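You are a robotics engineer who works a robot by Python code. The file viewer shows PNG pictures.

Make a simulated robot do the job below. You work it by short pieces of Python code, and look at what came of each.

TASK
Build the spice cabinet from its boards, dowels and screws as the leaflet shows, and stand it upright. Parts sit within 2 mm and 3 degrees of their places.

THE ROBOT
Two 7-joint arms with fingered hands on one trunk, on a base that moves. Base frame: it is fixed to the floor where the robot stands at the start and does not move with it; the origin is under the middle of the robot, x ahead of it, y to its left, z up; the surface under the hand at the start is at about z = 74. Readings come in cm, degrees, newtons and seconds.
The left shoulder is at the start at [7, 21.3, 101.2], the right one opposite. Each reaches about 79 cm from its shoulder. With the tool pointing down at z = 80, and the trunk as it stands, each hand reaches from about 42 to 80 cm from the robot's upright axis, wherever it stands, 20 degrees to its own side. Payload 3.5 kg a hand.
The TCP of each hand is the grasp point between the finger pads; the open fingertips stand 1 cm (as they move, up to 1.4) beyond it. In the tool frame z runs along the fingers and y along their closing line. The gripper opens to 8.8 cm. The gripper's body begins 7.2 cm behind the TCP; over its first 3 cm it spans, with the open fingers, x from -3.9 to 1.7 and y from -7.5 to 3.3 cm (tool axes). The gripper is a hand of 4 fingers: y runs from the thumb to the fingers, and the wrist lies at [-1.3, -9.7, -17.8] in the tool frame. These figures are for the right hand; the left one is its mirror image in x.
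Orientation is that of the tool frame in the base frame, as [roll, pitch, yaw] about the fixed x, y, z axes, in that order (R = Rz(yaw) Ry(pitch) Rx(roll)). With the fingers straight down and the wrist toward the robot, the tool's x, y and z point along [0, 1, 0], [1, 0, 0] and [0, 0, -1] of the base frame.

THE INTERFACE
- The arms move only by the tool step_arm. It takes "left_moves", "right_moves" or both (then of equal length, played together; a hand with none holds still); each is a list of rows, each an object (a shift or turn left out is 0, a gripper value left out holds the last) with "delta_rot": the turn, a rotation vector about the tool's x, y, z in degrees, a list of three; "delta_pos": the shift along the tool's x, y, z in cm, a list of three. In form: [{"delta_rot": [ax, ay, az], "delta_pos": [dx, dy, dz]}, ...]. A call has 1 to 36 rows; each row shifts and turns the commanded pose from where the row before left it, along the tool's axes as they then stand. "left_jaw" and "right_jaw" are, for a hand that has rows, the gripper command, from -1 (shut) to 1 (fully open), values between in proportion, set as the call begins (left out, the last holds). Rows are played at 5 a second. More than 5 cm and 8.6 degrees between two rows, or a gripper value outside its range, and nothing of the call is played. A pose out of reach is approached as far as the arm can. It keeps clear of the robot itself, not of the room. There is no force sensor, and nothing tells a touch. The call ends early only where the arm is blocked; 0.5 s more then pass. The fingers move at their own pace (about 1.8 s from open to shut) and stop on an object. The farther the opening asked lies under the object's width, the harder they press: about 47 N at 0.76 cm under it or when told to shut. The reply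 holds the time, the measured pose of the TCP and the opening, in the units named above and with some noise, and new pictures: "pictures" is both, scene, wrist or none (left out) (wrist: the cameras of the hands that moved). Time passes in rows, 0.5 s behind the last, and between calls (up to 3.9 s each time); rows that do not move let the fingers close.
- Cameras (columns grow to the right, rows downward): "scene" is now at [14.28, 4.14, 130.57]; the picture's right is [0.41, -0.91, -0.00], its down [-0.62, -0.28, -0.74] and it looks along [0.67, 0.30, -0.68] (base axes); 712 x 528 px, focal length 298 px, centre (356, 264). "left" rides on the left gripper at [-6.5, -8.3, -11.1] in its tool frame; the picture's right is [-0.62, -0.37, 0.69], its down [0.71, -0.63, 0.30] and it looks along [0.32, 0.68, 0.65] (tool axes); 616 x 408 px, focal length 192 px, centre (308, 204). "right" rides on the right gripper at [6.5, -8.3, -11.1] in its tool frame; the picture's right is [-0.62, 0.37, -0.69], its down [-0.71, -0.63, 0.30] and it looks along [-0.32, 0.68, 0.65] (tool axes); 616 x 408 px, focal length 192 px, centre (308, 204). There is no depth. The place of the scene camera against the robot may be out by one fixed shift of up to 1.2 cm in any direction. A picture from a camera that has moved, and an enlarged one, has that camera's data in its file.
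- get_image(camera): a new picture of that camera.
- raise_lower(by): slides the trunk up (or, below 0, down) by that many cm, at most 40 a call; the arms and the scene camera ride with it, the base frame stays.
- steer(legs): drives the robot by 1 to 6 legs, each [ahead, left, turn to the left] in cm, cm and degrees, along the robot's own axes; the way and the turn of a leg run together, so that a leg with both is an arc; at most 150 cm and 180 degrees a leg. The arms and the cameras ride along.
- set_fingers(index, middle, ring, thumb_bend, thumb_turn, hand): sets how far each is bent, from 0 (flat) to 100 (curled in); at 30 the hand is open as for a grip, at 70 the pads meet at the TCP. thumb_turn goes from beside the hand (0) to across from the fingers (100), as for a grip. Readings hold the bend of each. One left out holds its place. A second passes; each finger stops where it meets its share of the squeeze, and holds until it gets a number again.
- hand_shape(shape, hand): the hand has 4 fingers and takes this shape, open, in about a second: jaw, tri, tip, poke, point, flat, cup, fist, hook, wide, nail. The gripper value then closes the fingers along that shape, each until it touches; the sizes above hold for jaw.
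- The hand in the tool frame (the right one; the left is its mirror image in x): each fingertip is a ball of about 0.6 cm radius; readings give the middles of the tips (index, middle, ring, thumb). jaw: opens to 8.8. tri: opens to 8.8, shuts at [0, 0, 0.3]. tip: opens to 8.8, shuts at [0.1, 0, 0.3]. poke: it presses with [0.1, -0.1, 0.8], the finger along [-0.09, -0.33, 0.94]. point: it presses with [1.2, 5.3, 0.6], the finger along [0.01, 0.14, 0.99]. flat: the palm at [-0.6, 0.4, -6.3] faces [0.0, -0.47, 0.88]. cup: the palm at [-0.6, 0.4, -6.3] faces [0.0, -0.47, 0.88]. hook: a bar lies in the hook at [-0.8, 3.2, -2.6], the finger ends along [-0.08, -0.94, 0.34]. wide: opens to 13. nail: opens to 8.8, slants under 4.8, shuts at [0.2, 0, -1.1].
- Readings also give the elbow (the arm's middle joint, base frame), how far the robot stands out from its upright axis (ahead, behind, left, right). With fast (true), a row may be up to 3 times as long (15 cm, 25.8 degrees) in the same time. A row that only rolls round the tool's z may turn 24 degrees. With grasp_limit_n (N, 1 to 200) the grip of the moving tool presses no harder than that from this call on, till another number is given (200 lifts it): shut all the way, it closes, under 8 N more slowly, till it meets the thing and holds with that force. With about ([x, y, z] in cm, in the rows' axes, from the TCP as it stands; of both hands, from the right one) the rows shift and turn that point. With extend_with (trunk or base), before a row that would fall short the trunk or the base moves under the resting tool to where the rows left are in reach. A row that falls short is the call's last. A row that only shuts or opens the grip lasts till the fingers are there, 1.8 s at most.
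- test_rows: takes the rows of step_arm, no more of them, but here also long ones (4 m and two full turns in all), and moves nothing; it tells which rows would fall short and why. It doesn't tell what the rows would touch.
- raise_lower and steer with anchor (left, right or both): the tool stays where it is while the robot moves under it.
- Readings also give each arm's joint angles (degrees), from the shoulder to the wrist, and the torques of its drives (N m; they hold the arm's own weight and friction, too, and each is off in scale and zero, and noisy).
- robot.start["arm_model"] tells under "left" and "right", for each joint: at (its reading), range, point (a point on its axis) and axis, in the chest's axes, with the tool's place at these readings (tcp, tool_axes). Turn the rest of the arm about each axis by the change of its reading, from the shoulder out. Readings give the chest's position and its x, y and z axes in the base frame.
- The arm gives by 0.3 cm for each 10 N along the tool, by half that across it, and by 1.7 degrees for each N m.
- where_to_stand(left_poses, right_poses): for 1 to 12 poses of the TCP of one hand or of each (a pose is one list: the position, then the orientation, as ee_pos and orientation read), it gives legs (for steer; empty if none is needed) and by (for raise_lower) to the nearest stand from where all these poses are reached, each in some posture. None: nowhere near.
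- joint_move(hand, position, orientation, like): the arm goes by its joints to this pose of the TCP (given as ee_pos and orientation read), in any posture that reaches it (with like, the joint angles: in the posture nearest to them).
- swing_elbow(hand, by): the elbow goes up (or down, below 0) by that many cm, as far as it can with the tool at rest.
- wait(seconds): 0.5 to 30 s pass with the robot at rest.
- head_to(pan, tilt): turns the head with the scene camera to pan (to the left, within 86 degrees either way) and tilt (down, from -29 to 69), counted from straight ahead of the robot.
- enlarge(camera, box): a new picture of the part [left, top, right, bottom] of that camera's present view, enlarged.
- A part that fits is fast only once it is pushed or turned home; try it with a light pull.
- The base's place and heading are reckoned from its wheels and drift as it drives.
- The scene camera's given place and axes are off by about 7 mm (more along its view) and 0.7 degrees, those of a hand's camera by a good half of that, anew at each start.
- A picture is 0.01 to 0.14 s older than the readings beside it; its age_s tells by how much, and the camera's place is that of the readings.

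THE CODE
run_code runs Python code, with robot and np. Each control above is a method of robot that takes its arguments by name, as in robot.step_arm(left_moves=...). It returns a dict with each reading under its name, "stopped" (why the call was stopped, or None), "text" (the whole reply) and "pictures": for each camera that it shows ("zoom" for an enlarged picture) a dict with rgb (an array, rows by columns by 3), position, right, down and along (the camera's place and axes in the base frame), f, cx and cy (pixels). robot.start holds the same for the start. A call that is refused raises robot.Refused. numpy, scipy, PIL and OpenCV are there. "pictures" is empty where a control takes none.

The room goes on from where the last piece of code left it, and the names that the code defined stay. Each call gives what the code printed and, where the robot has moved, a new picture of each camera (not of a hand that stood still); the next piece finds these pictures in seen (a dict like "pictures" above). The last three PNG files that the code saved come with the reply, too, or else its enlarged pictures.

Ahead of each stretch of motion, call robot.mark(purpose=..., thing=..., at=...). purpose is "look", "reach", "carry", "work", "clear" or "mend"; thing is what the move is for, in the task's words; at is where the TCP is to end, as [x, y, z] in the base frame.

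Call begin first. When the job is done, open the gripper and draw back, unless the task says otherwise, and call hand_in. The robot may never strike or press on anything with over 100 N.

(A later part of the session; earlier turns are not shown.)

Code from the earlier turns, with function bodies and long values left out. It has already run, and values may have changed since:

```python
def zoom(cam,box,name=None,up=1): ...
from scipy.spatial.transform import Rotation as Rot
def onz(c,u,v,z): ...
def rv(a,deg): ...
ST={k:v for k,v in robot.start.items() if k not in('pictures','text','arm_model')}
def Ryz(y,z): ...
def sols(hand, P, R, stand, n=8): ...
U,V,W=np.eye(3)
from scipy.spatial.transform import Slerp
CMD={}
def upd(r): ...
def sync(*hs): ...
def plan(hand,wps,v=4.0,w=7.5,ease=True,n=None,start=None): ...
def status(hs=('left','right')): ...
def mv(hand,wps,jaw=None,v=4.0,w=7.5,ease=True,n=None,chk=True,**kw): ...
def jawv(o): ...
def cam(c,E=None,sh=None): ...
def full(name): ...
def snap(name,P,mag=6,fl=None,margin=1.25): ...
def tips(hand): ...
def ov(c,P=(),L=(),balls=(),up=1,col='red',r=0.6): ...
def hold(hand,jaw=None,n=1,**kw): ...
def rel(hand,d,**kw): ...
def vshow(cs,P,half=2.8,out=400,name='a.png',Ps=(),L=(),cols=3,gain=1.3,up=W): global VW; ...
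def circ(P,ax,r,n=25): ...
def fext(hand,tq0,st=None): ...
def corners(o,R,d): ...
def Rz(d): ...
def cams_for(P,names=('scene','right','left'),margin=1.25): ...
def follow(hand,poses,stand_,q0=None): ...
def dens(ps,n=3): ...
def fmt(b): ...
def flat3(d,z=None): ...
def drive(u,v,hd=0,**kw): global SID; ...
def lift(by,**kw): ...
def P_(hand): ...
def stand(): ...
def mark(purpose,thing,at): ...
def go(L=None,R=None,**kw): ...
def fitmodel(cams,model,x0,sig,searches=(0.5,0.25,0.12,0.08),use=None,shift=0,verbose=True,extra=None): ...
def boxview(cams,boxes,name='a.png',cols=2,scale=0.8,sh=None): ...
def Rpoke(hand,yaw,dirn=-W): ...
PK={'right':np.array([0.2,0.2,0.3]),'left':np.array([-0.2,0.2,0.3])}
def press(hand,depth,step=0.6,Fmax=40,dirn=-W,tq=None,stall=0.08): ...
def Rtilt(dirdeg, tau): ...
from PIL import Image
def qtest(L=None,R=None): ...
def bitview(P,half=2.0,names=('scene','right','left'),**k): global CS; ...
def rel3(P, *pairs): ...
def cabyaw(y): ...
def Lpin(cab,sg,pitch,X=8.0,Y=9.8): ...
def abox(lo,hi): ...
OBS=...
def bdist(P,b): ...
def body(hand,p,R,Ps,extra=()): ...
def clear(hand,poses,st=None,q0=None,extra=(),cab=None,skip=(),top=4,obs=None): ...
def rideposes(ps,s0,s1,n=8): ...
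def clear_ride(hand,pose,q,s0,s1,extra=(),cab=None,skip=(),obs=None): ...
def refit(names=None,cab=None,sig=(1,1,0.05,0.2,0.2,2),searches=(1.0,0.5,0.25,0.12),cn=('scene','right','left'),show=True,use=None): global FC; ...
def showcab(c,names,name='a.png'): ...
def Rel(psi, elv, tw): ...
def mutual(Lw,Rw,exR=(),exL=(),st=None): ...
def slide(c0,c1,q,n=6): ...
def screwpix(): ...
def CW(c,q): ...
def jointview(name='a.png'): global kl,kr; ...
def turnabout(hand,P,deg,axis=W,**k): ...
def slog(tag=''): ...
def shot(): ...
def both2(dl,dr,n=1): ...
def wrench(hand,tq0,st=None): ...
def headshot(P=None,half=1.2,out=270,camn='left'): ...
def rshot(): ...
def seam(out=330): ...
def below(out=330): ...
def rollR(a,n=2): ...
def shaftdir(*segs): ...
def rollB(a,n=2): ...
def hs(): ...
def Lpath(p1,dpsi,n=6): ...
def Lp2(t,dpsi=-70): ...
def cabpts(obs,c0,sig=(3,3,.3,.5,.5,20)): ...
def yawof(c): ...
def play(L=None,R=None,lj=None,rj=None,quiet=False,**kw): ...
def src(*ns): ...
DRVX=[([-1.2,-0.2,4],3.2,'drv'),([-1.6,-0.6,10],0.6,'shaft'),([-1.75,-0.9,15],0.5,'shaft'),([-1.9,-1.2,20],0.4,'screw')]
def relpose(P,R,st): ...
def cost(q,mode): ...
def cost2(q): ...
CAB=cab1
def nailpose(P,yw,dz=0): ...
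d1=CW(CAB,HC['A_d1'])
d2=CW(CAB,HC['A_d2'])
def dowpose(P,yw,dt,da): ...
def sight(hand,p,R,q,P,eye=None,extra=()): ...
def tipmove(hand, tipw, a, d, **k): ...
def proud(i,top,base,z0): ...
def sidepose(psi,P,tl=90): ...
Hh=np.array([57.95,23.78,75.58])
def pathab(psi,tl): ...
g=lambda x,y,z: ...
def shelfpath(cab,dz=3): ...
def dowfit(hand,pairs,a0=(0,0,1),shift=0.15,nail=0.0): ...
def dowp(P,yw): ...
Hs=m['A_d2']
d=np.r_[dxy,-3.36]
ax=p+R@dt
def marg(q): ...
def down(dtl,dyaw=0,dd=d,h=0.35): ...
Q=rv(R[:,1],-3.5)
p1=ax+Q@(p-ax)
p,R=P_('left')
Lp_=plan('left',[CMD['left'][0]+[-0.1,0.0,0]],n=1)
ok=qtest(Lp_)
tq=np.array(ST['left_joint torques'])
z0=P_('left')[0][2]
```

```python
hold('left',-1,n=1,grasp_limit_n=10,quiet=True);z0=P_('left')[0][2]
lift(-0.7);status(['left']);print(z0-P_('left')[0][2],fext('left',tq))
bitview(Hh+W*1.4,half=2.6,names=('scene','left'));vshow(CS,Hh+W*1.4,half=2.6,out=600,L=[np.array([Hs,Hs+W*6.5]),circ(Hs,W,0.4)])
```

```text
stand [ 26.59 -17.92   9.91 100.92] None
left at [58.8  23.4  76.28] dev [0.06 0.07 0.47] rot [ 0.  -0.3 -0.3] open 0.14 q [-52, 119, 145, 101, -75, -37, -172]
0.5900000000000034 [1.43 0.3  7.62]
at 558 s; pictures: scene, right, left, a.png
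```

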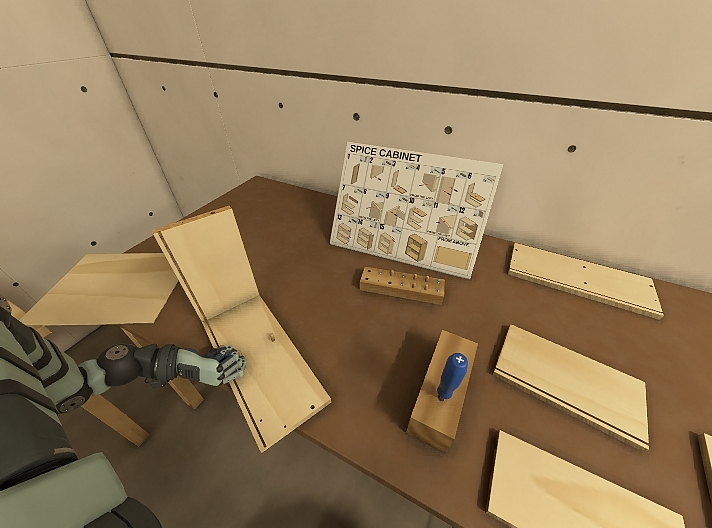

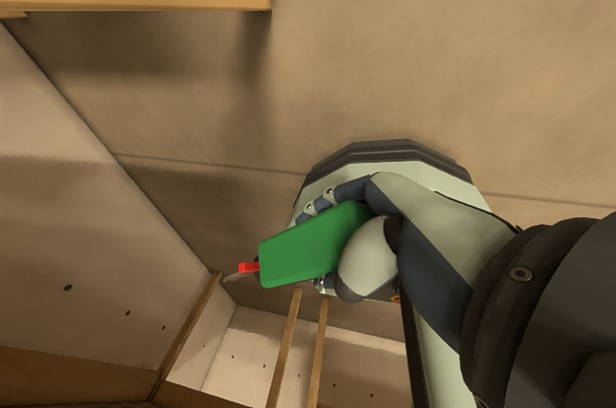

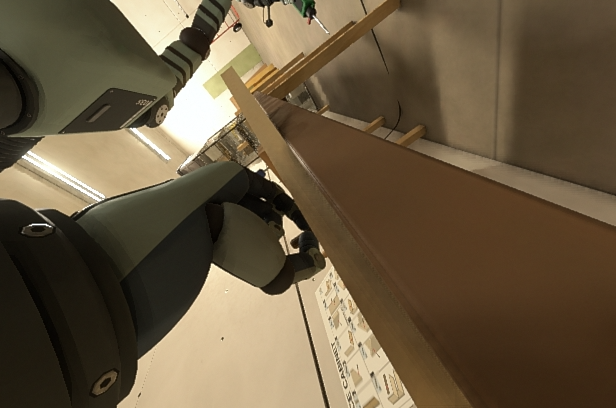

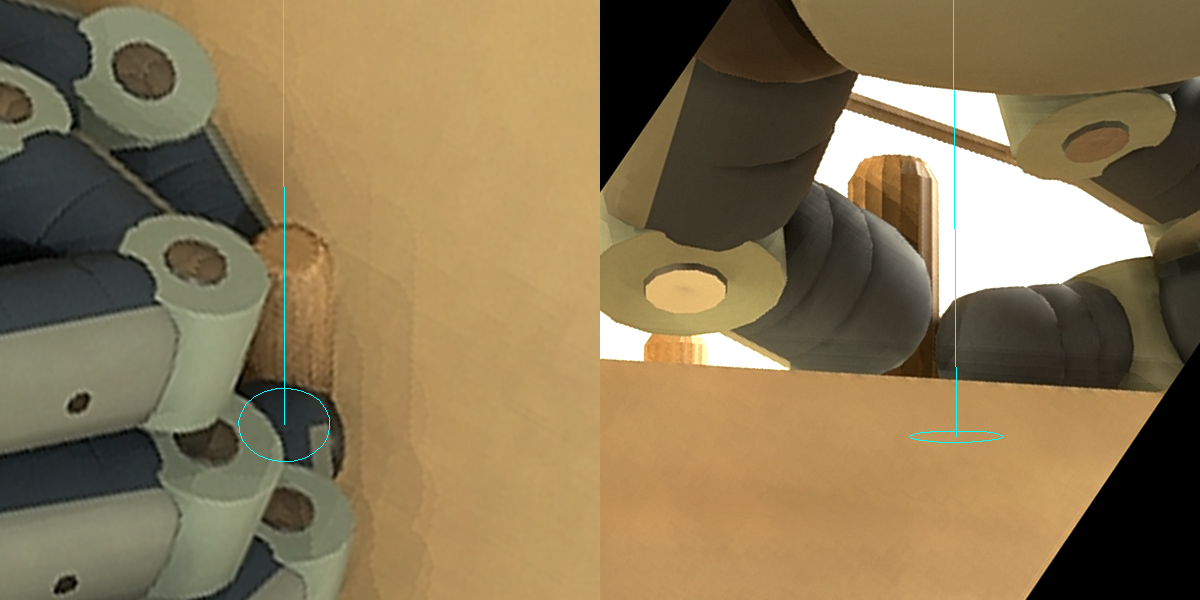

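```python
mark('clear','dowel',CMD['left'][0]+W*4.2)
hold('left',jawv(2.6),n=1,quiet=True,grasp_limit_n=200)
lift(4.2);sync('left');status(['left']);print(PK)
bitview(Hh+W*1.4,half=2.6,names=('scene','left'))
PKL=np.array([-0.1,-0.1,0.8])
def pokepose(P,yw,hand='left'): R=Rpoke(hand,yw);return (np.array(P)-R@(PKL if hand=='left' else PKL*[-1,1,1]),R)
H2=np.array([58.05,23.72,75.58])
for yw in (-60,-40,-20):
    tg=pokepose(H2+W*3.6,yw);p,R=CMD['left']
    Lp_=plan('left',[(tg[0]+W*2.5,Slerp([0,1],Rot.from_matrix([R,tg[1]]))(0.5).as_matrix()),tg]);print(yw,len(Lp_),qtest(Lp_+[(tg[0]-W*2.5,tg[1])]))
```

```text
stand [ 26.58 -17.93   9.91 104.83] None
left at [58.62 23.36 80.23] dev [0. 0. 0.] rot [0. 0. 0.] open 2.61 q [-52, 119, 145, 101, -75, -37, -172]
{'right': array([0.2, 0.2, 0.3]), 'left': array([-0.2,  0.2,  0.3])}
-60 13 (True, 'every row is in reach ')
-40 14 (True, 'every row is in reach ')
-20 15 (True, 'every row is in reach ')
at 561 s; pictures: scene, right, left, a.png
```

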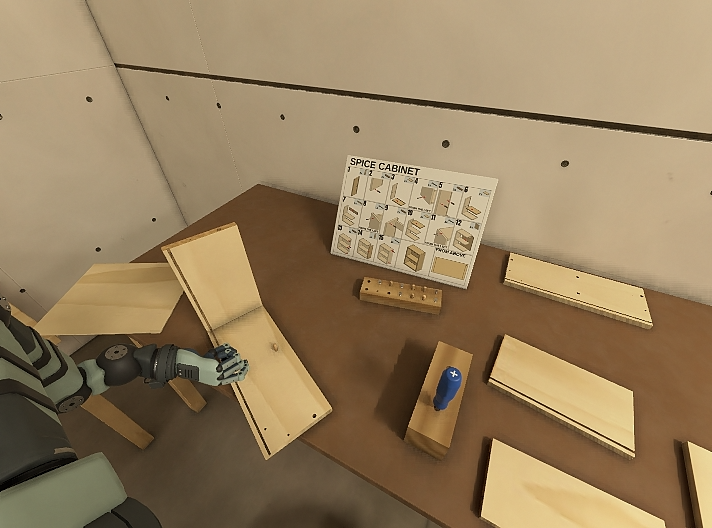

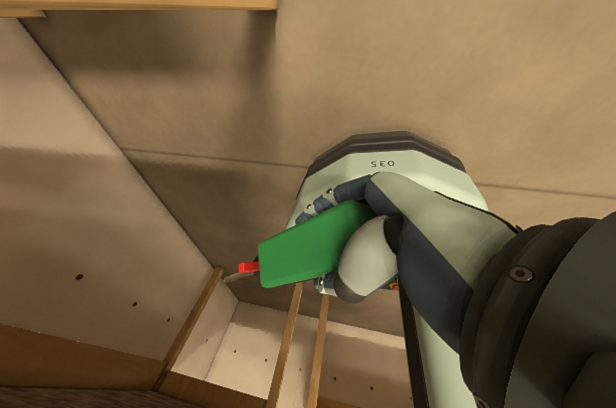

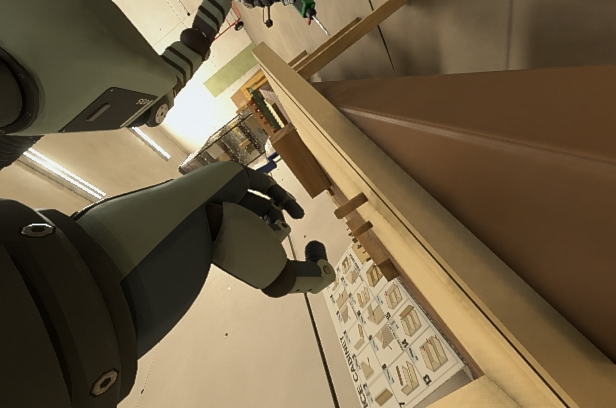

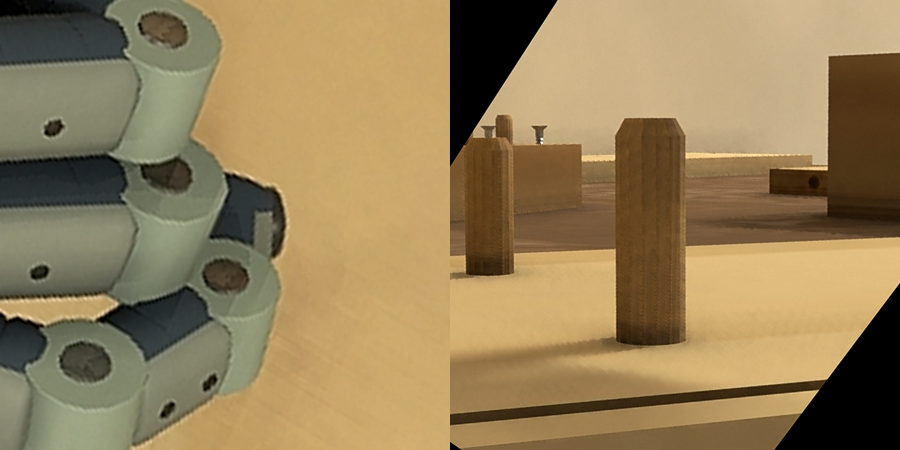

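```python
def pokepose(P,yw,hand='left'): R=Rpoke(hand,yw);return (np.array(P)+W*0.6-R@PK[hand],R)
mark('work','dowel',H2+W*2.3)
upd(robot.hand_shape(shape='poke',hand='left'))
tg=pokepose(H2+W*3.3,-35);p,R=CMD['left']
Lp_=plan('left',[(tg[0]+W*2.5,Slerp([0,1],Rot.from_matrix([R,tg[1]]))(0.5).as_matrix()),tg]);go(Lp_)
print(ST['left_fingertips'],tips('left')[0])
bitview(H2+W*3,half=2.4,names=('scene','left'),Ps=[tips('left')[0]])
```

```text
left at [57.81 24.05 79.61] dev [-0.13 -0.02 -0.07] rot [ 0.1 -0.3  0.2] open 0.02 q [-31, 127, 138, 111, -48, -25, -88]
[[-0.18, -0.02, 0.24], [0.64, -0.28, -4.0], [2.15, -0.65, -4.58], [-0.5, -0.3, -3.53]] [57.75 23.85 79.39]
at 566 s; pictures: scene, left, a.png
```

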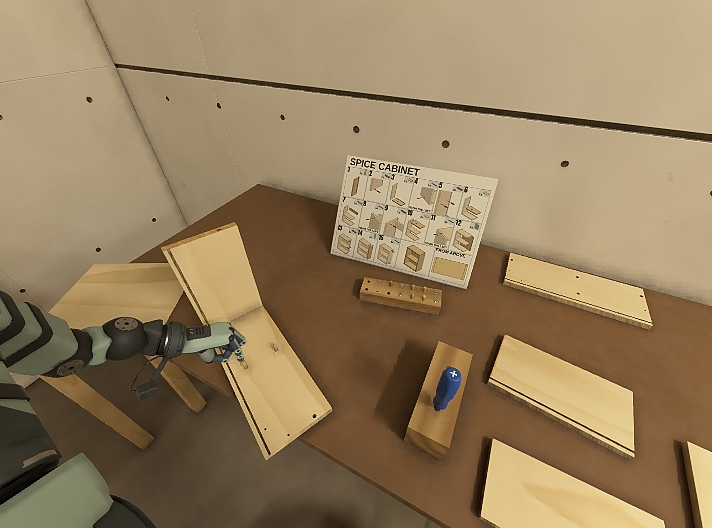

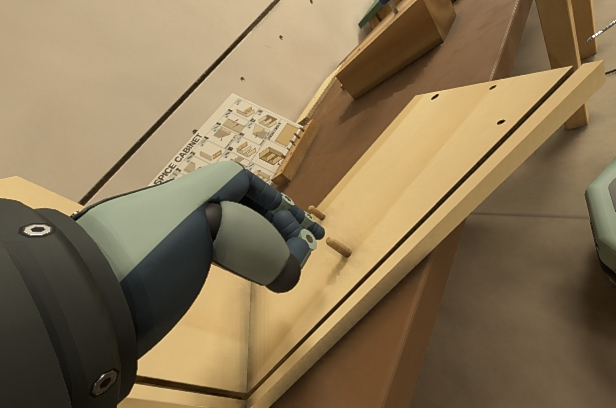

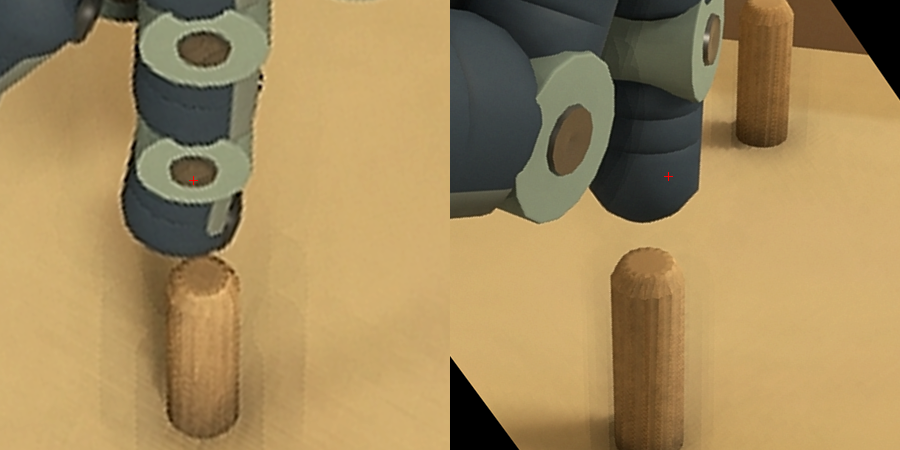

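```python
d=rel3(H2+W*3,((181,202),(204,274)),((645,167),(648,262)))
rel('left',d+W*0.75,n=2,quiet=True);tq=np.array(ST['left_joint torques']);b0=tips('left')[0];print(b0)
press('left',1.8,step=0.6,Fmax=24,tq=tq);print(tips('left')[0])
bitview(H2+W*1.6,half=2.2,names=('scene','left'))
```

```text
rel [ 0.24 -0.07 -1.38] res [-0.    0.01 -0.01 -0.01]
[57.9  23.83 78.73]
  travel 0.36 F [0.82 0.2  2.63] [-0.15, 0.13, 0.32]
  travel 0.65 F [ 0.61 -0.02 11.05] [-0.18, -0.01, 0.21]
  travel 0.96 F [ 0.06  0.63 17.02] [-0.22, -0.05, 0.18]
[58.2  23.74 77.84]
at 569 s; pictures: scene, left, a.png
```

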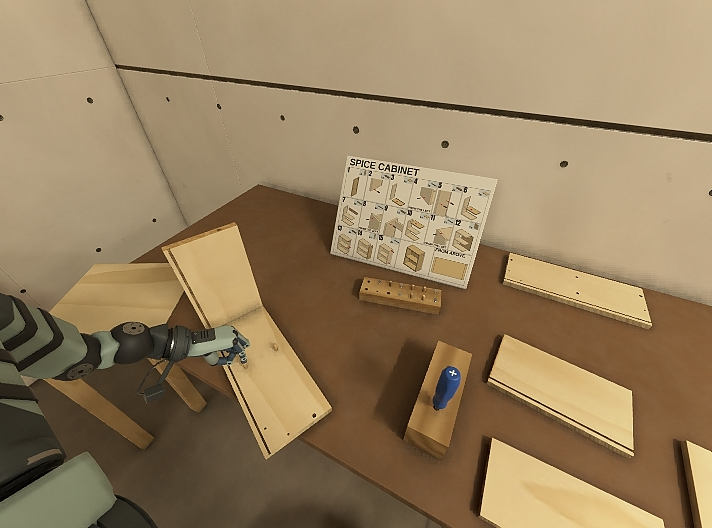

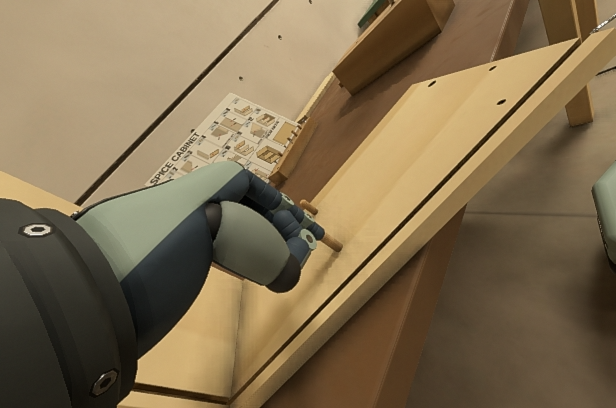

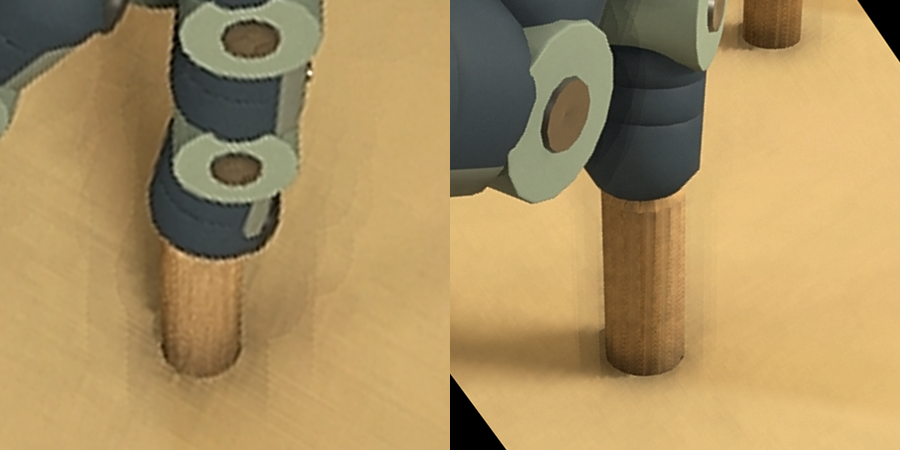

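```python
press('left',0.45,step=0.45,Fmax=24,tq=tq);bz=tips('left')[0];print(bz)
p,R=CMD['left'];dd=d1-d2
mv('left',[p+W*2.2,p+W*2.6+dd*0.5,p+W*2.1+dd],v=2.5);H1=H2+dd
bitview(H1+W*2.4,half=2.2,names=('scene','left'))
```

```text
travel 0.19 F [ 1.71  0.29 22.36] [-0.19, -0.33, 0.05]
[58.15 23.91 77.67]
left at [64.51 21.03 78.8 ] dev [-0.09  0.02 -0.08] rot [-0.1 -0.4 -0.1] open 0.02 q [-55, 144, 147, 104, -68, -10, -74]
at 572 s; pictures: scene, left, a.png
```

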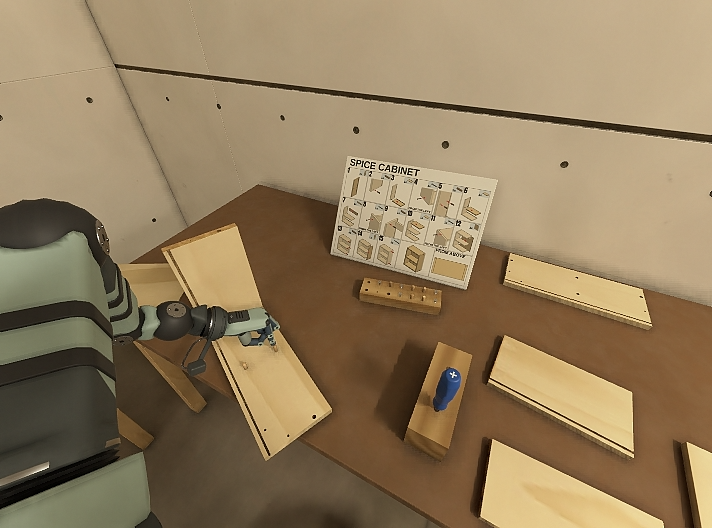

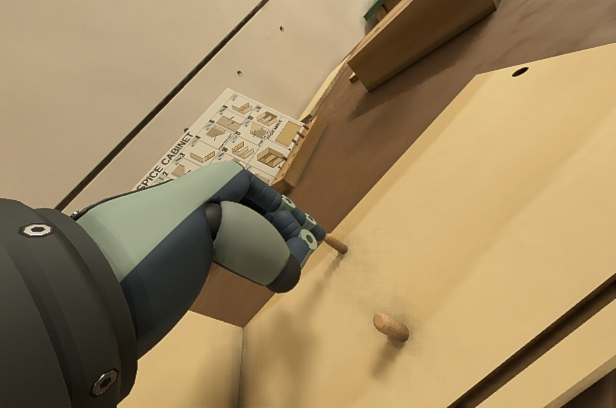

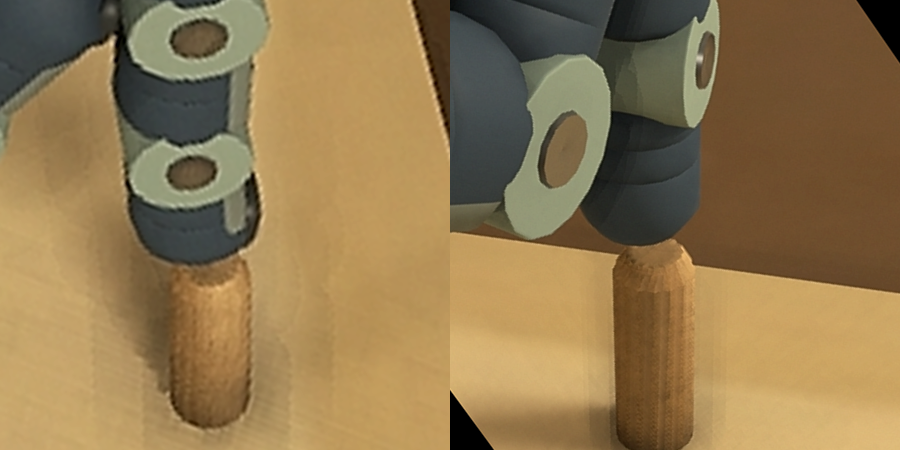

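```python
d=rel3(H1+W*2.4,((193,205),(209,266)),((640,187),(654,253)))
p,R=CMD['left'];Lp_=[(p+d*[0.8,0.8,1]+W*0.7,R),(p+d*[0.8,0.8,1]-W*0.2,R),(p+d*[0.8,0.8,1]-W*0.9,R)];ok=qtest(Lp_);print(ok)
if ok[0]:
    play(Lp_[:1],quiet=True);tq=np.array(ST['left_joint torques']);print(tips('left')[0])
    press('left',1.5,step=0.5,Fmax=19,tq=tq);print(tips('left')[0]);status(['left'])
    bitview(H1+W*1.6,half=2.2,names=('scene','left'))
```

```text
rel [ 0.07 -0.17 -0.86] res [ 0.   -0.01  0.01  0.01]
(True, 'every row is in reach ')
[64.55 20.69 78.57]
  travel 0.34 F [ 1.45 -1.68  2.19] [-0.22, 0.05, 0.12]
  travel 0.34 F [ 1.74 -1.97  8.49] [-0.21, -0.09, 0.15]
  travel 0.60 F [ 2.41 -2.14 13.9 ] [-0.21, -0.09, 0.15]
[64.49 20.67 77.9 ]
left at [64.65 20.83 78.05] dev [-0.01 -0.04  0.83] rot [-0.1 -1.  -0.1] open 0.02 q [-59, 146, 146, 103, -72, -8, -74]
at 575 s; pictures: scene, left, a.png
```

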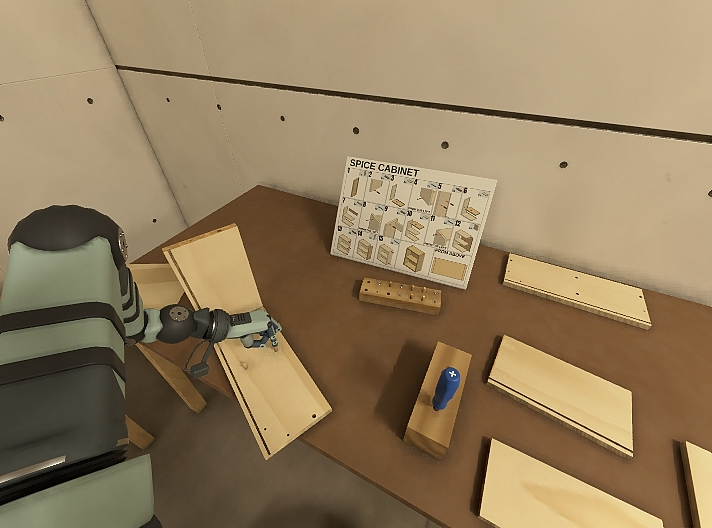

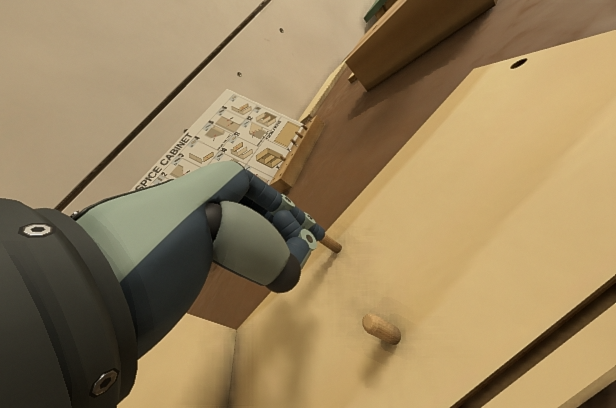

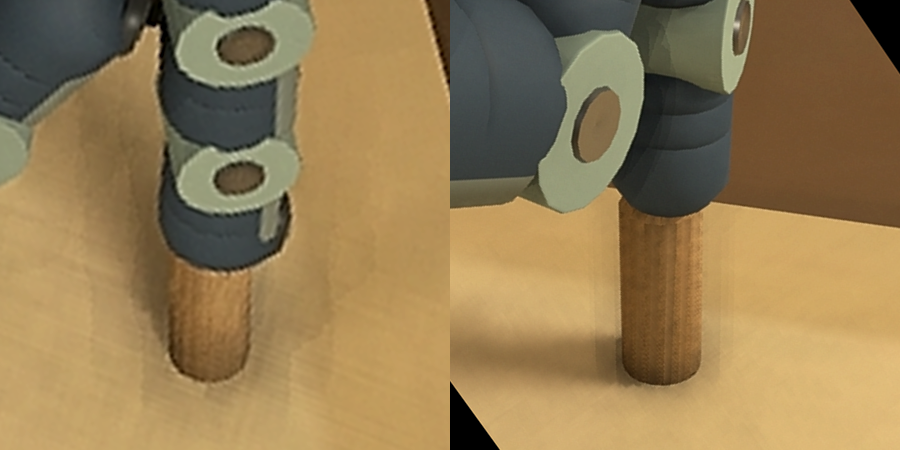

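```python
p,R=CMD['left'];ok=qtest([(p-W*0.5,R)]);print(ok)
if ok[0]: press('left',0.5,step=0.5,Fmax=19,tq=tq);print(tips('left')[0])
mark('clear','dowel',p+W*6)
p,R=CMD['left'];Lp_=plan('left',[p+W*2.5,p+W*6+[-3,0,0]],v=3);print(qtest(Lp_));go(Lp_)
c=snap('left',np.array([H1,H2,H1+W*2,H2+W*2]),margin=1.6);vshow([c,c],[H1+W,H2+W],half=1.6,out=450)
```

```text
(True, 'every row is in reach ')
  travel 0.27 F [ 1.74 -1.22 20.93] [-0.21, 0.05, 0.24]
[64.52 20.5  77.59]
(True, 'every row is in reach ')
left at [61.63 20.97 82.83] dev [-0.02  0.1   0.11] rot [ 0.1 -0.4  0.1] open 0.02 q [-40, 142, 139, 114, -63, -16, -79]
at 577 s; pictures: scene, left, a.png
```

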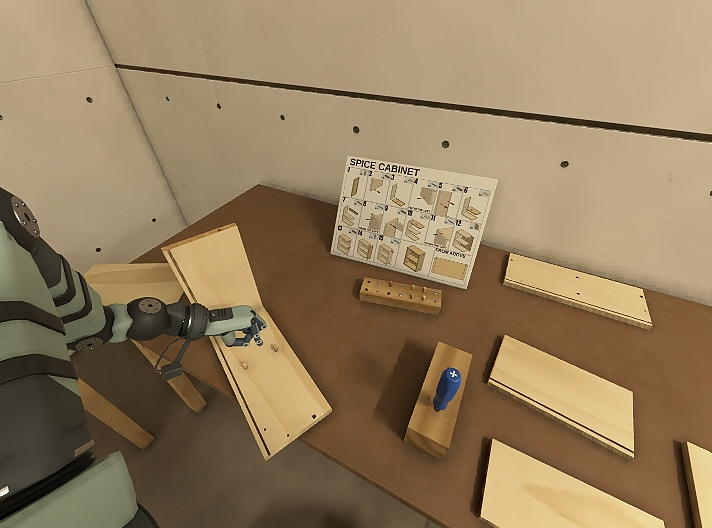

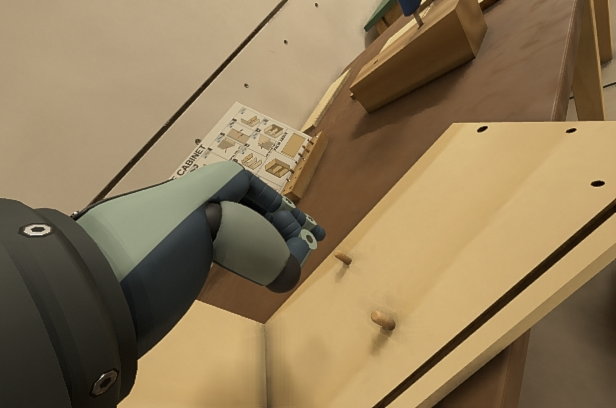

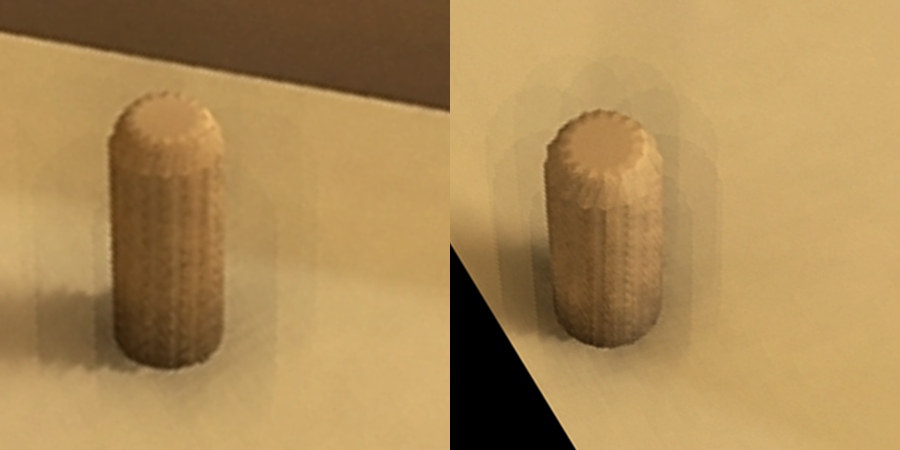

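```python
proud(0,(166,118),(168,334),75.58);proud(1,(604,143),(605,302),75.58)
def Rup(yaw,tau):
    # pitch up from fingers-down: fingers on top, thumb below
    d=Rz(yaw)@U;t=np.radians(tau);return Ryz(d*np.cos(t)+W*np.sin(t),d*np.sin(t)-W*np.cos(t))
def edgepose(cab,X,Y,Z,sg,pitch=0):
    o,R=cab;f=-R[:,1];a=np.radians(pitch);return (CW(cab,[X,Y,Z]),Ryz(sg*-R[:,2],f*np.cos(a)-W*np.sin(a)))
Rd=Rup(0.8,15);far=np.array([68.9,-38.5,74.85])
dragp=[(far-Rd@[0.9,5,0.2],Rd),(far-Rd@[0.9,5,0.2]-U*8.2,Rd)]
for st in ((0,-58,0,105),(5,-58,0,105),(0,-52,0,100),(-3,-58,0,100),(3,-62,5,95)):
    o=[fmt(follow('left',dens(dragp),st))]
    for tau in (75,90):
        Rp_=Rup(0.8,tau);pp=np.array([51.4,-38.6,74.83]);o.append(fmt(follow('left',dens([dragp[1],(pp+[-7,0,6],Rup(0.8,50)),(pp+[-6,0,1],Rp_),(pp,Rp_),(pp+[-2,0,18],rv(U,-90)@Rp_)]),st)))
    print(st,*o,sep='\n   ')
for st in ((3,-3,0,105),(0,0,0,105),(5,-10,10,105),(0,5,-10,105)):
    print(st,[fmt(follow('left',dens([edgepose(CAB,X,9.2,15.77,1) for X in (19,12.5)]),st))],fmt(follow('left',dens([pokepose(CW(CAB,[X,Y,15.77]),-10) for X,Y in ((28,10),(25,10),(25,3))]),st)))
```

```text
base [64.44 21.15 75.58] proud 2.05
base [57.99 24.24 75.58] proud 2.07
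(0, -58, 0, 105)
   35.2 q [86, 47, 69, 109, 30, 51, -50] el [29, -17, 103]
   -10.3 q [113, 30, 29, 137, -13, 114, 40] el [32, -23, 113]
   -15.2 q [96, 32, 51, 131, -11, 114, 26] el [33, -23, 106]
(5, -58, 0, 105)
   24.0 q [94, 48, 57, 120, 30, 58, -41] el [34, -16, 105]
   -3.6 q [-4, 6, 137, 143, -75, 20, -136] el [12, -36, 75]
   -25.2 q [99, 25, 43, 143, -18, 114, 31] el [40, -26, 107]
(0, -52, 0, 100)
   33.6 q [109, 26, 52, 110, 47, 45, -13] el [34, -20, 107]
   -50.1 q [133, -22, 31, 138, 83, 24, 171] el [28, -43, 117]
   -47.8 q [41, -22, -146, 143, -56, -17, 121] el [27, -40, 80]
(-3, -58, 0, 100)
   38.6 q [98, 43, 65, 105, 39, 43, -40] el [27, -18, 102]
   -7.9 q [118, 38, 36, 135, -19, 108, 23] el [27, -20, 109]
   -13.4 q [100, 36, 59, 129, -13, 114, 14] el [29, -21, 103]
(3, -62, 5, 95)
   25.6 q [106, 49, 68, 118, 48, 41, -36] el [27, -18, 100]
   -6.6 q [20, -14, 146, 143, -83, 40, -171] el [21, -48, 69]
   -16.7 q [-65, 142, -128, 142, -23, 114, 7] el [30, -22, 104]
(3, -3, 0, 105) ['16.1 q [117, 7, -9, 121, -26, 94, 69] el [37, 22, 116]'] 11.8 q [151, -2, -24, 100, -36, 3, -5] el [26, 18, 130]
(0, 0, 0, 105) ['22.5 q [113, 23, 22, 115, 30, 90, 90] el [33, 32, 114]'] 28.2 q [123, 47, 71, 92, 46, 7, -51] el [26, 41, 116]
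(5, -10, 10, 105) ['23.6 q [58, 59, 80, 112, -59, 42, -40] el [19, 38, 95]'] 36.0 q [121, 49, 72, 90, 42, -1, -61] el [23, 35, 115]
(0, 5, -10, 105) ['14.7 q [116, 20, 1, 123, -28, 99, 52] el [38, 30, 115]'] 17.5 q [127, 56, 71, 102, 54, 14, -44] el [30, 45, 116]
at 577 s; pictures: none, as the robot has not moved
```

```python
pp=np.array([51.4,-38.6,74.83])
def bestsol(hand,pose,st,n=5):
    s=sols(hand,*pose,st,n=n);return (s[0][0],s[0][1].astype(int).tolist()) if s else None
for st in ((-12,-58,0,105),(-15,-55,0,90),(-10,-58,0,85),(-5,-58,0,75),(0,-70,20,105),(5,-45,-20,105),(10,-40,-40,105),(0,-50,0,115),(5,-30,-30,115)):
    print(st,'\n  up80',bestsol('left',(pp,Rup(0.8,80)),st),'top75',bestsol('left',(pp,Rtilt(0.8,75)),st),'\n  drag',bestsol('left',dragp[0],st),bestsol('left',(far+[-4,0,3],Rtilt(0.8,30)),st))
```

```text
(-12, -58, 0, 105) 
  up80 (10, [75, -2, -12, 61, -40, 105, -32]) top75 (32, [73, 37, 94, 87, 52, 39, 125]) 
  drag (28, [89, 5, 26, 35, 12, -1, -23]) None
(-15, -55, 0, 90) 
  up80 (15, [106, -2, 2, 89, -13, 100, -15]) top75 (4, [133, -19, -10, 91, -11, -5, -161]) 
  drag (20, [100, -3, 21, 23, 19, -21, -19]) None
(-10, -58, 0, 85) 
  up80 (12, [51, 43, 96, 102, -72, 22, -147]) top75 (14, [114, 36, 76, 99, 70, 14, 152]) 
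  drag (38, [107, 21, 70, 54, 46, 9, -54]) None
(-5, -58, 0, 75) 
  up80 (11, [141, -3, -2, 128, -10, 104, -7]) top75 (4, [166, -18, -11, 112, -20, -16, -167]) 
  drag (30, [140, 11, 24, 74, 25, -13, -17]) None
(0, -70, 20, 105) 
  up80 (12, [34, 24, 94, 58, -72, -13, -117]) top75 (34, [104, 27, 44, 101, 24, 24, 138]) 
  drag (35, [91, 12, 50, 57, 14, 9, -53]) None
(5, -45, -20, 105) 
  up80 None top75 (9, [113, -2, 28, 135, 59, 42, -120]) 
  drag (31, [118, 8, 13, 112, 34, 43, 25]) (14, [107, 27, 52, 71, 70, -30, 154])
(10, -40, -40, 105) 
  up80 None top75 None 
  drag (12, [115, 4, 3, 132, 55, 49, 69]) (16, [123, -7, -45, 109, -47, -25, -144])
(0, -50, 0, 115) 
  up80 (5, [11, -6, 142, 35, -70, -51, -133]) top75 (37, [61, 31, 84, 100, 42, 60, 135]) 
  drag (38, [80, 15, 53, 68, 19, 38, -41]) None
(5, -30, -30, 115) 
  up80 None top75 (19, [39, 29, 86, 105, -47, 96, 70]) 
  drag (38, [41, 36, 105, 90, -11, 77, -93]) (13, [98, -10, -31, 59, -47, -37, -115])
at 577 s; pictures: none, as the robot has not moved
```

```python
mark('look','shelf',CMD['left'][0])
r=upd(robot.head_to(pan=-62,tilt=40))
c=full('scene');G=[np.array([[u,v,0.] for v in np.linspace(-200,-40,9)]) for u in (-30,0,30,60,90,120)]+[np.array([[u,v,0.] for u in np.linspace(-30,150,9)]) for v in (-80,-120,-160,-200)]
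G=[g_[(g_-cam(c)['position'])@cam(c)['along']>30] for g_ in G]
ov(c,L=[g_ for g_ in G if len(g_)>1],up=1.8).save('a.png')
```

```text
at 579 s; pictures: scene, a.png
```

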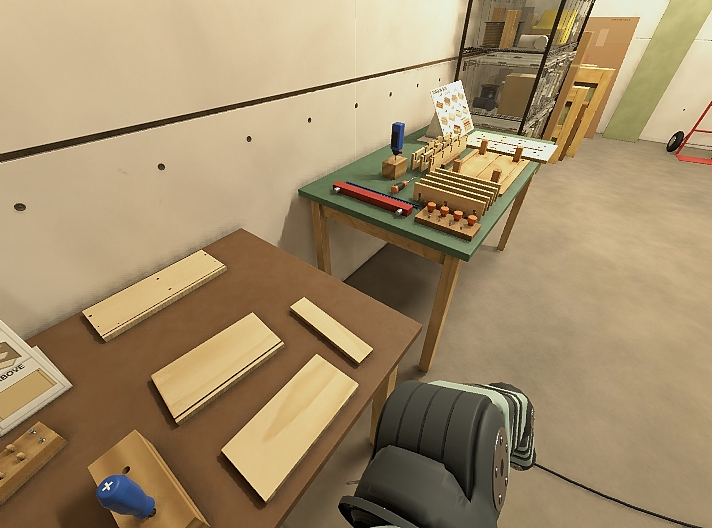

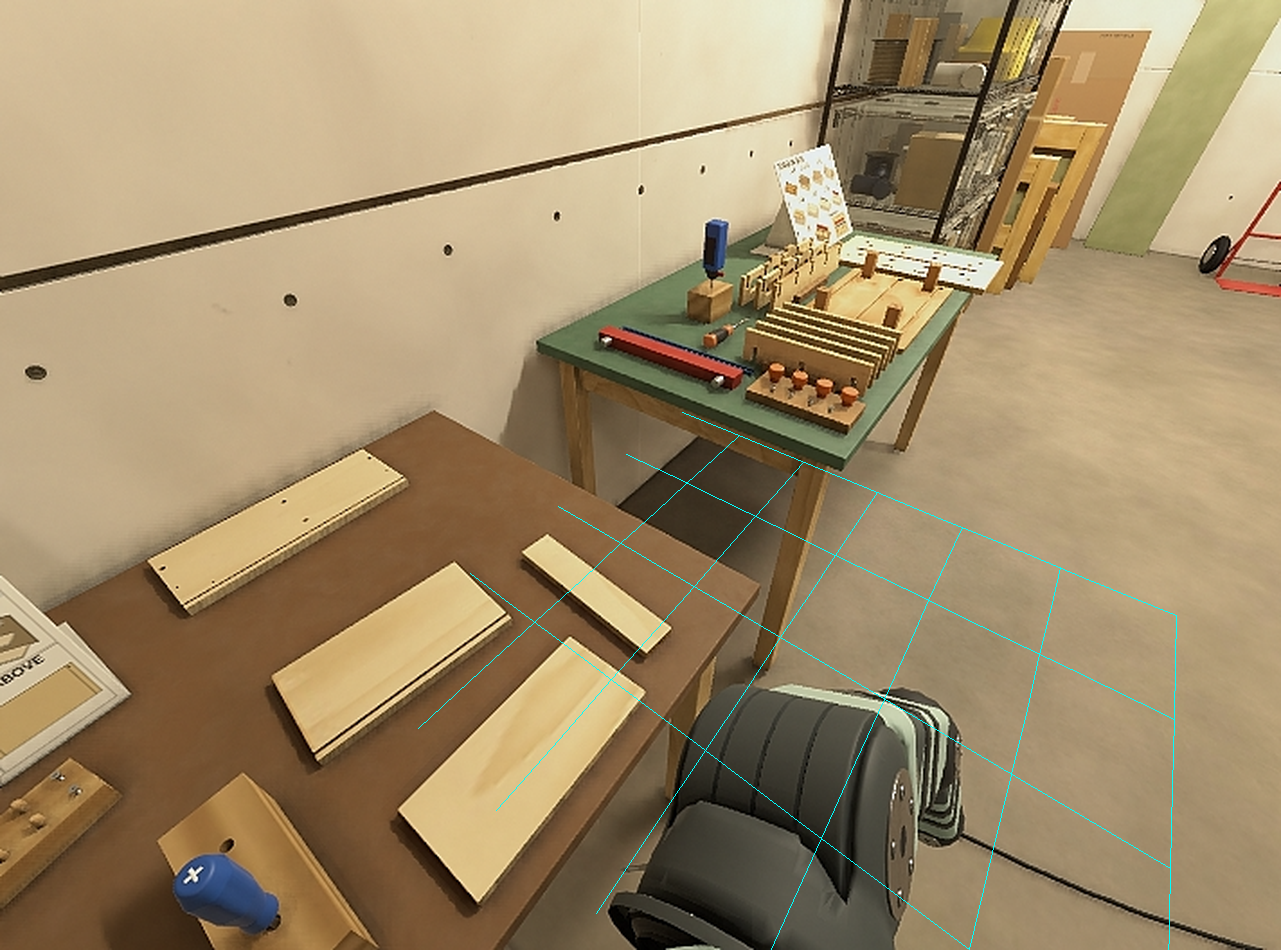

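```python
k=cam(c);g=lambda x,y,z:onz(k,(x+.5)/1.8-.5,(y+.5)/1.8-.5,z).round(1)
print('cable',g(965,836,0),g(1100,895,0),g(1275,950,0))
print('green',g(538,343,74),g(843,460,74),'leg',g(762,670,0),'table corner',g(434,411,74.1),g(759,582,74.1))
print('B',[g(*p,75.7) for p in ((148,561),(362,449),(408,478),(190,608))])
print('top',[g(*p,75.7) for p in ((271,679),(456,562),(511,616),(317,757))])
print('rail',[g(*p,75.7) for p in ((521,552),(546,535),(670,628),(642,652))])
print('shelf',[g(*p,75.7) for p in ((399,810),(570,637),(645,691),(480,901))])
z=zoom('scene',[70,235,245,350]);Image.fromarray(z['rgb']).resize((1424,1056),Image.LANCZOS).save('a.png')
```

```text
cable [  5.5 -99.7   0. ] [ -18.8 -105.4    0. ] [ -46.  -115.9    0. ]
green [ 135.4 -108.5   74. ] [  55.5 -109.8   74. ] leg [  59.4 -107.6    0. ] table corner [129.4 -73.1  74.1] [ 54.  -74.7  74.1]
B [array([126.1, -21.7,  75.7]), array([126.6, -55.8,  75.7]), array([112.6, -56.2,  75.7]), array([111.9, -22.3,  75.7])]
top [array([ 92.6, -24.3,  75.7]), array([ 90.2, -49.4,  75.7]), array([ 76.7, -48.1,  75.7]), array([ 79.4, -23.2,  75.7])]
rail [array([ 84.2, -56.6,  75.7]), array([ 83.8, -61.4,  75.7]), array([ 59. , -59.6,  75.7]), array([ 59.7, -54.6,  75.7])]
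shelf [array([ 68. , -25.7,  75.7]), array([ 68.3, -50.6,  75.7]), array([ 56.3, -50.7,  75.7]), array([ 55.8, -26. ,  75.7])]
at 579 s; pictures: a.png
```

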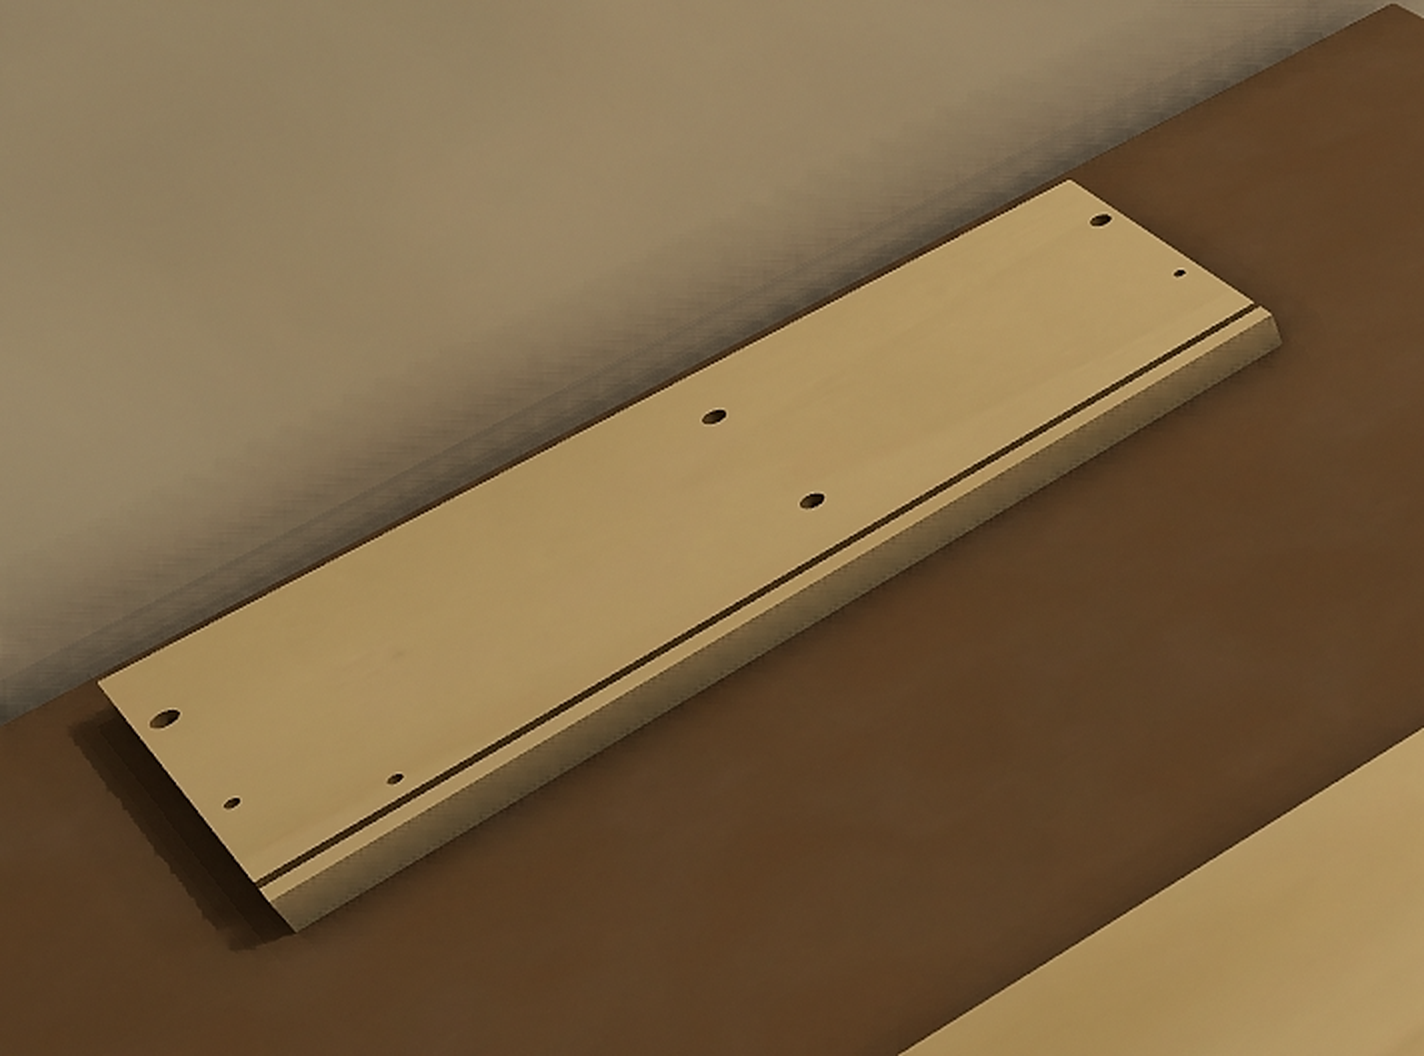

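```python
OBS['green']=abox([54,-260,0],[135,-108,95])
for st in ((0,-64,15,105),(-4,-64,15,105),(-4,-62,20,105),(0,-65,25,105),(-5,-64,15,98),(-8,-60,10,105)):
    print(st,'up80',[(a,b.astype(int).tolist(),c_.tolist()) for a,b,c_ in sols('left',pp,Rup(0.8,80),st,n=8)][:2],'drag',bestsol('left',dragp[0],st))
s2=(-4,-64,15,105)
clear_ride('left',CMD['left'],np.array(ST['left_joint angles']),stand(),s2);clear_ride('right',CMD['right'],np.array(ST['right_joint angles']),stand(),s2,extra=DRVX)
```

```text
(0, -64, 15, 105) up80 [(12, [27, 24, 100, 69, -72, -13, -130], [11.0, -29.0, 80.0])] drag (36, [95, 13, 47, 68, 16, 19, -44])
(-4, -64, 15, 105) up80 [(8, [35, 18, 91, 53, -76, -6, -119], [12.0, -31.0, 81.0])] drag (15, [98, -8, 10, 51, 1, 5, -10])
(-4, -62, 20, 105) up80 [(8, [38, 8, 85, 44, -76, -5, -115], [12.0, -32.0, 82.0]), (6, [78, -17, 0, 67, 16, 106, 13], [23.0, -38.0, 96.0])] drag (22, [74, -1, 93, 34, 25, 18, -90])
(0, -65, 25, 105) up80 [(11, [36, 13, 87, 55, -73, -10, -120], [11.0, -32.0, 81.0]), (4, [76, -16, 7, 67, 43, 111, 37], [25.0, -39.0, 95.0])] drag (27, [78, 4, 83, 48, 25, 18, -81])
(-5, -64, 15, 98) up80 [(5, [92, -17, -14, 85, -24, 110, -10], [26.0, -42.0, 96.0]), (5, [94, -11, -1, 86, 6, 110, 8], [26.0, -40.0, 97.0])] drag (36, [78, 13, 105, 49, 36, 26, -91])
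(-8, -60, 10, 105) up80 [(12, [33, 13, 101, 47, -72, -11, -122], [11.0, -31.0, 81.0]), (9, [75, -11, -15, 62, -40, 106, -30], [23.0, -38.0, 95.0])] drag (29, [78, 6, 83, 33, 25, 14, -78])
left ride [(5.9, 'A', 'tcp', 4), (6.2, 'bot', 'wrist', 0), (7.6, 'table', 'tcp', 0), (17.7, 'block', 'hand', 6)]
right ride [(17.4, 'table', 'elbow', 0), (32.4, 'green', 'cam', 7), (34.1, 'block', 'screw', 0), (36.6, 'blue', 'upper', 0)]
at 579 s; pictures: none, as the robot has not moved
```

```python
mark('reach','shelf',[63.5,-38.5,76])
drive(0,-63,14)
r=upd(robot.head_to(pan=10,tilt=40));sync();status()
sh0=flat3([12.27,25,1.5],z=74.15)
cs=cams_for(corners(*sh0([62.2,-38.6,0.8])[0]),('scene',));xS=fitmodel(cs,sh0,[62.2,-38.6,0.8],[2,2,3],searches=(1.2,0.6,0.25,0.1));boxview(cs,sh0(xS),cols=1,scale=1.3)
```

```text
stand [  0.03 -62.86  14.21 104.99] None
left at [ 31.6  -21.5   82.77] dev [0. 0. 0.] rot [0. 0. 0.] open 0.02 q [-40, 142, 140, 114, -63, -16, -79]
right at [ 17.28 -96.41  47.29] dev [0. 0. 0.] rot [0. 0. 0.] open 2.39 q [-24, 46, 94, 40, -64, -33, 77]
fit [ 61.89 -38.02   0.81] n 182 inl 142 edges 8 sd [0.02 0.01 0.11] shift
at 584 s; pictures: scene, right, left, a.png
```

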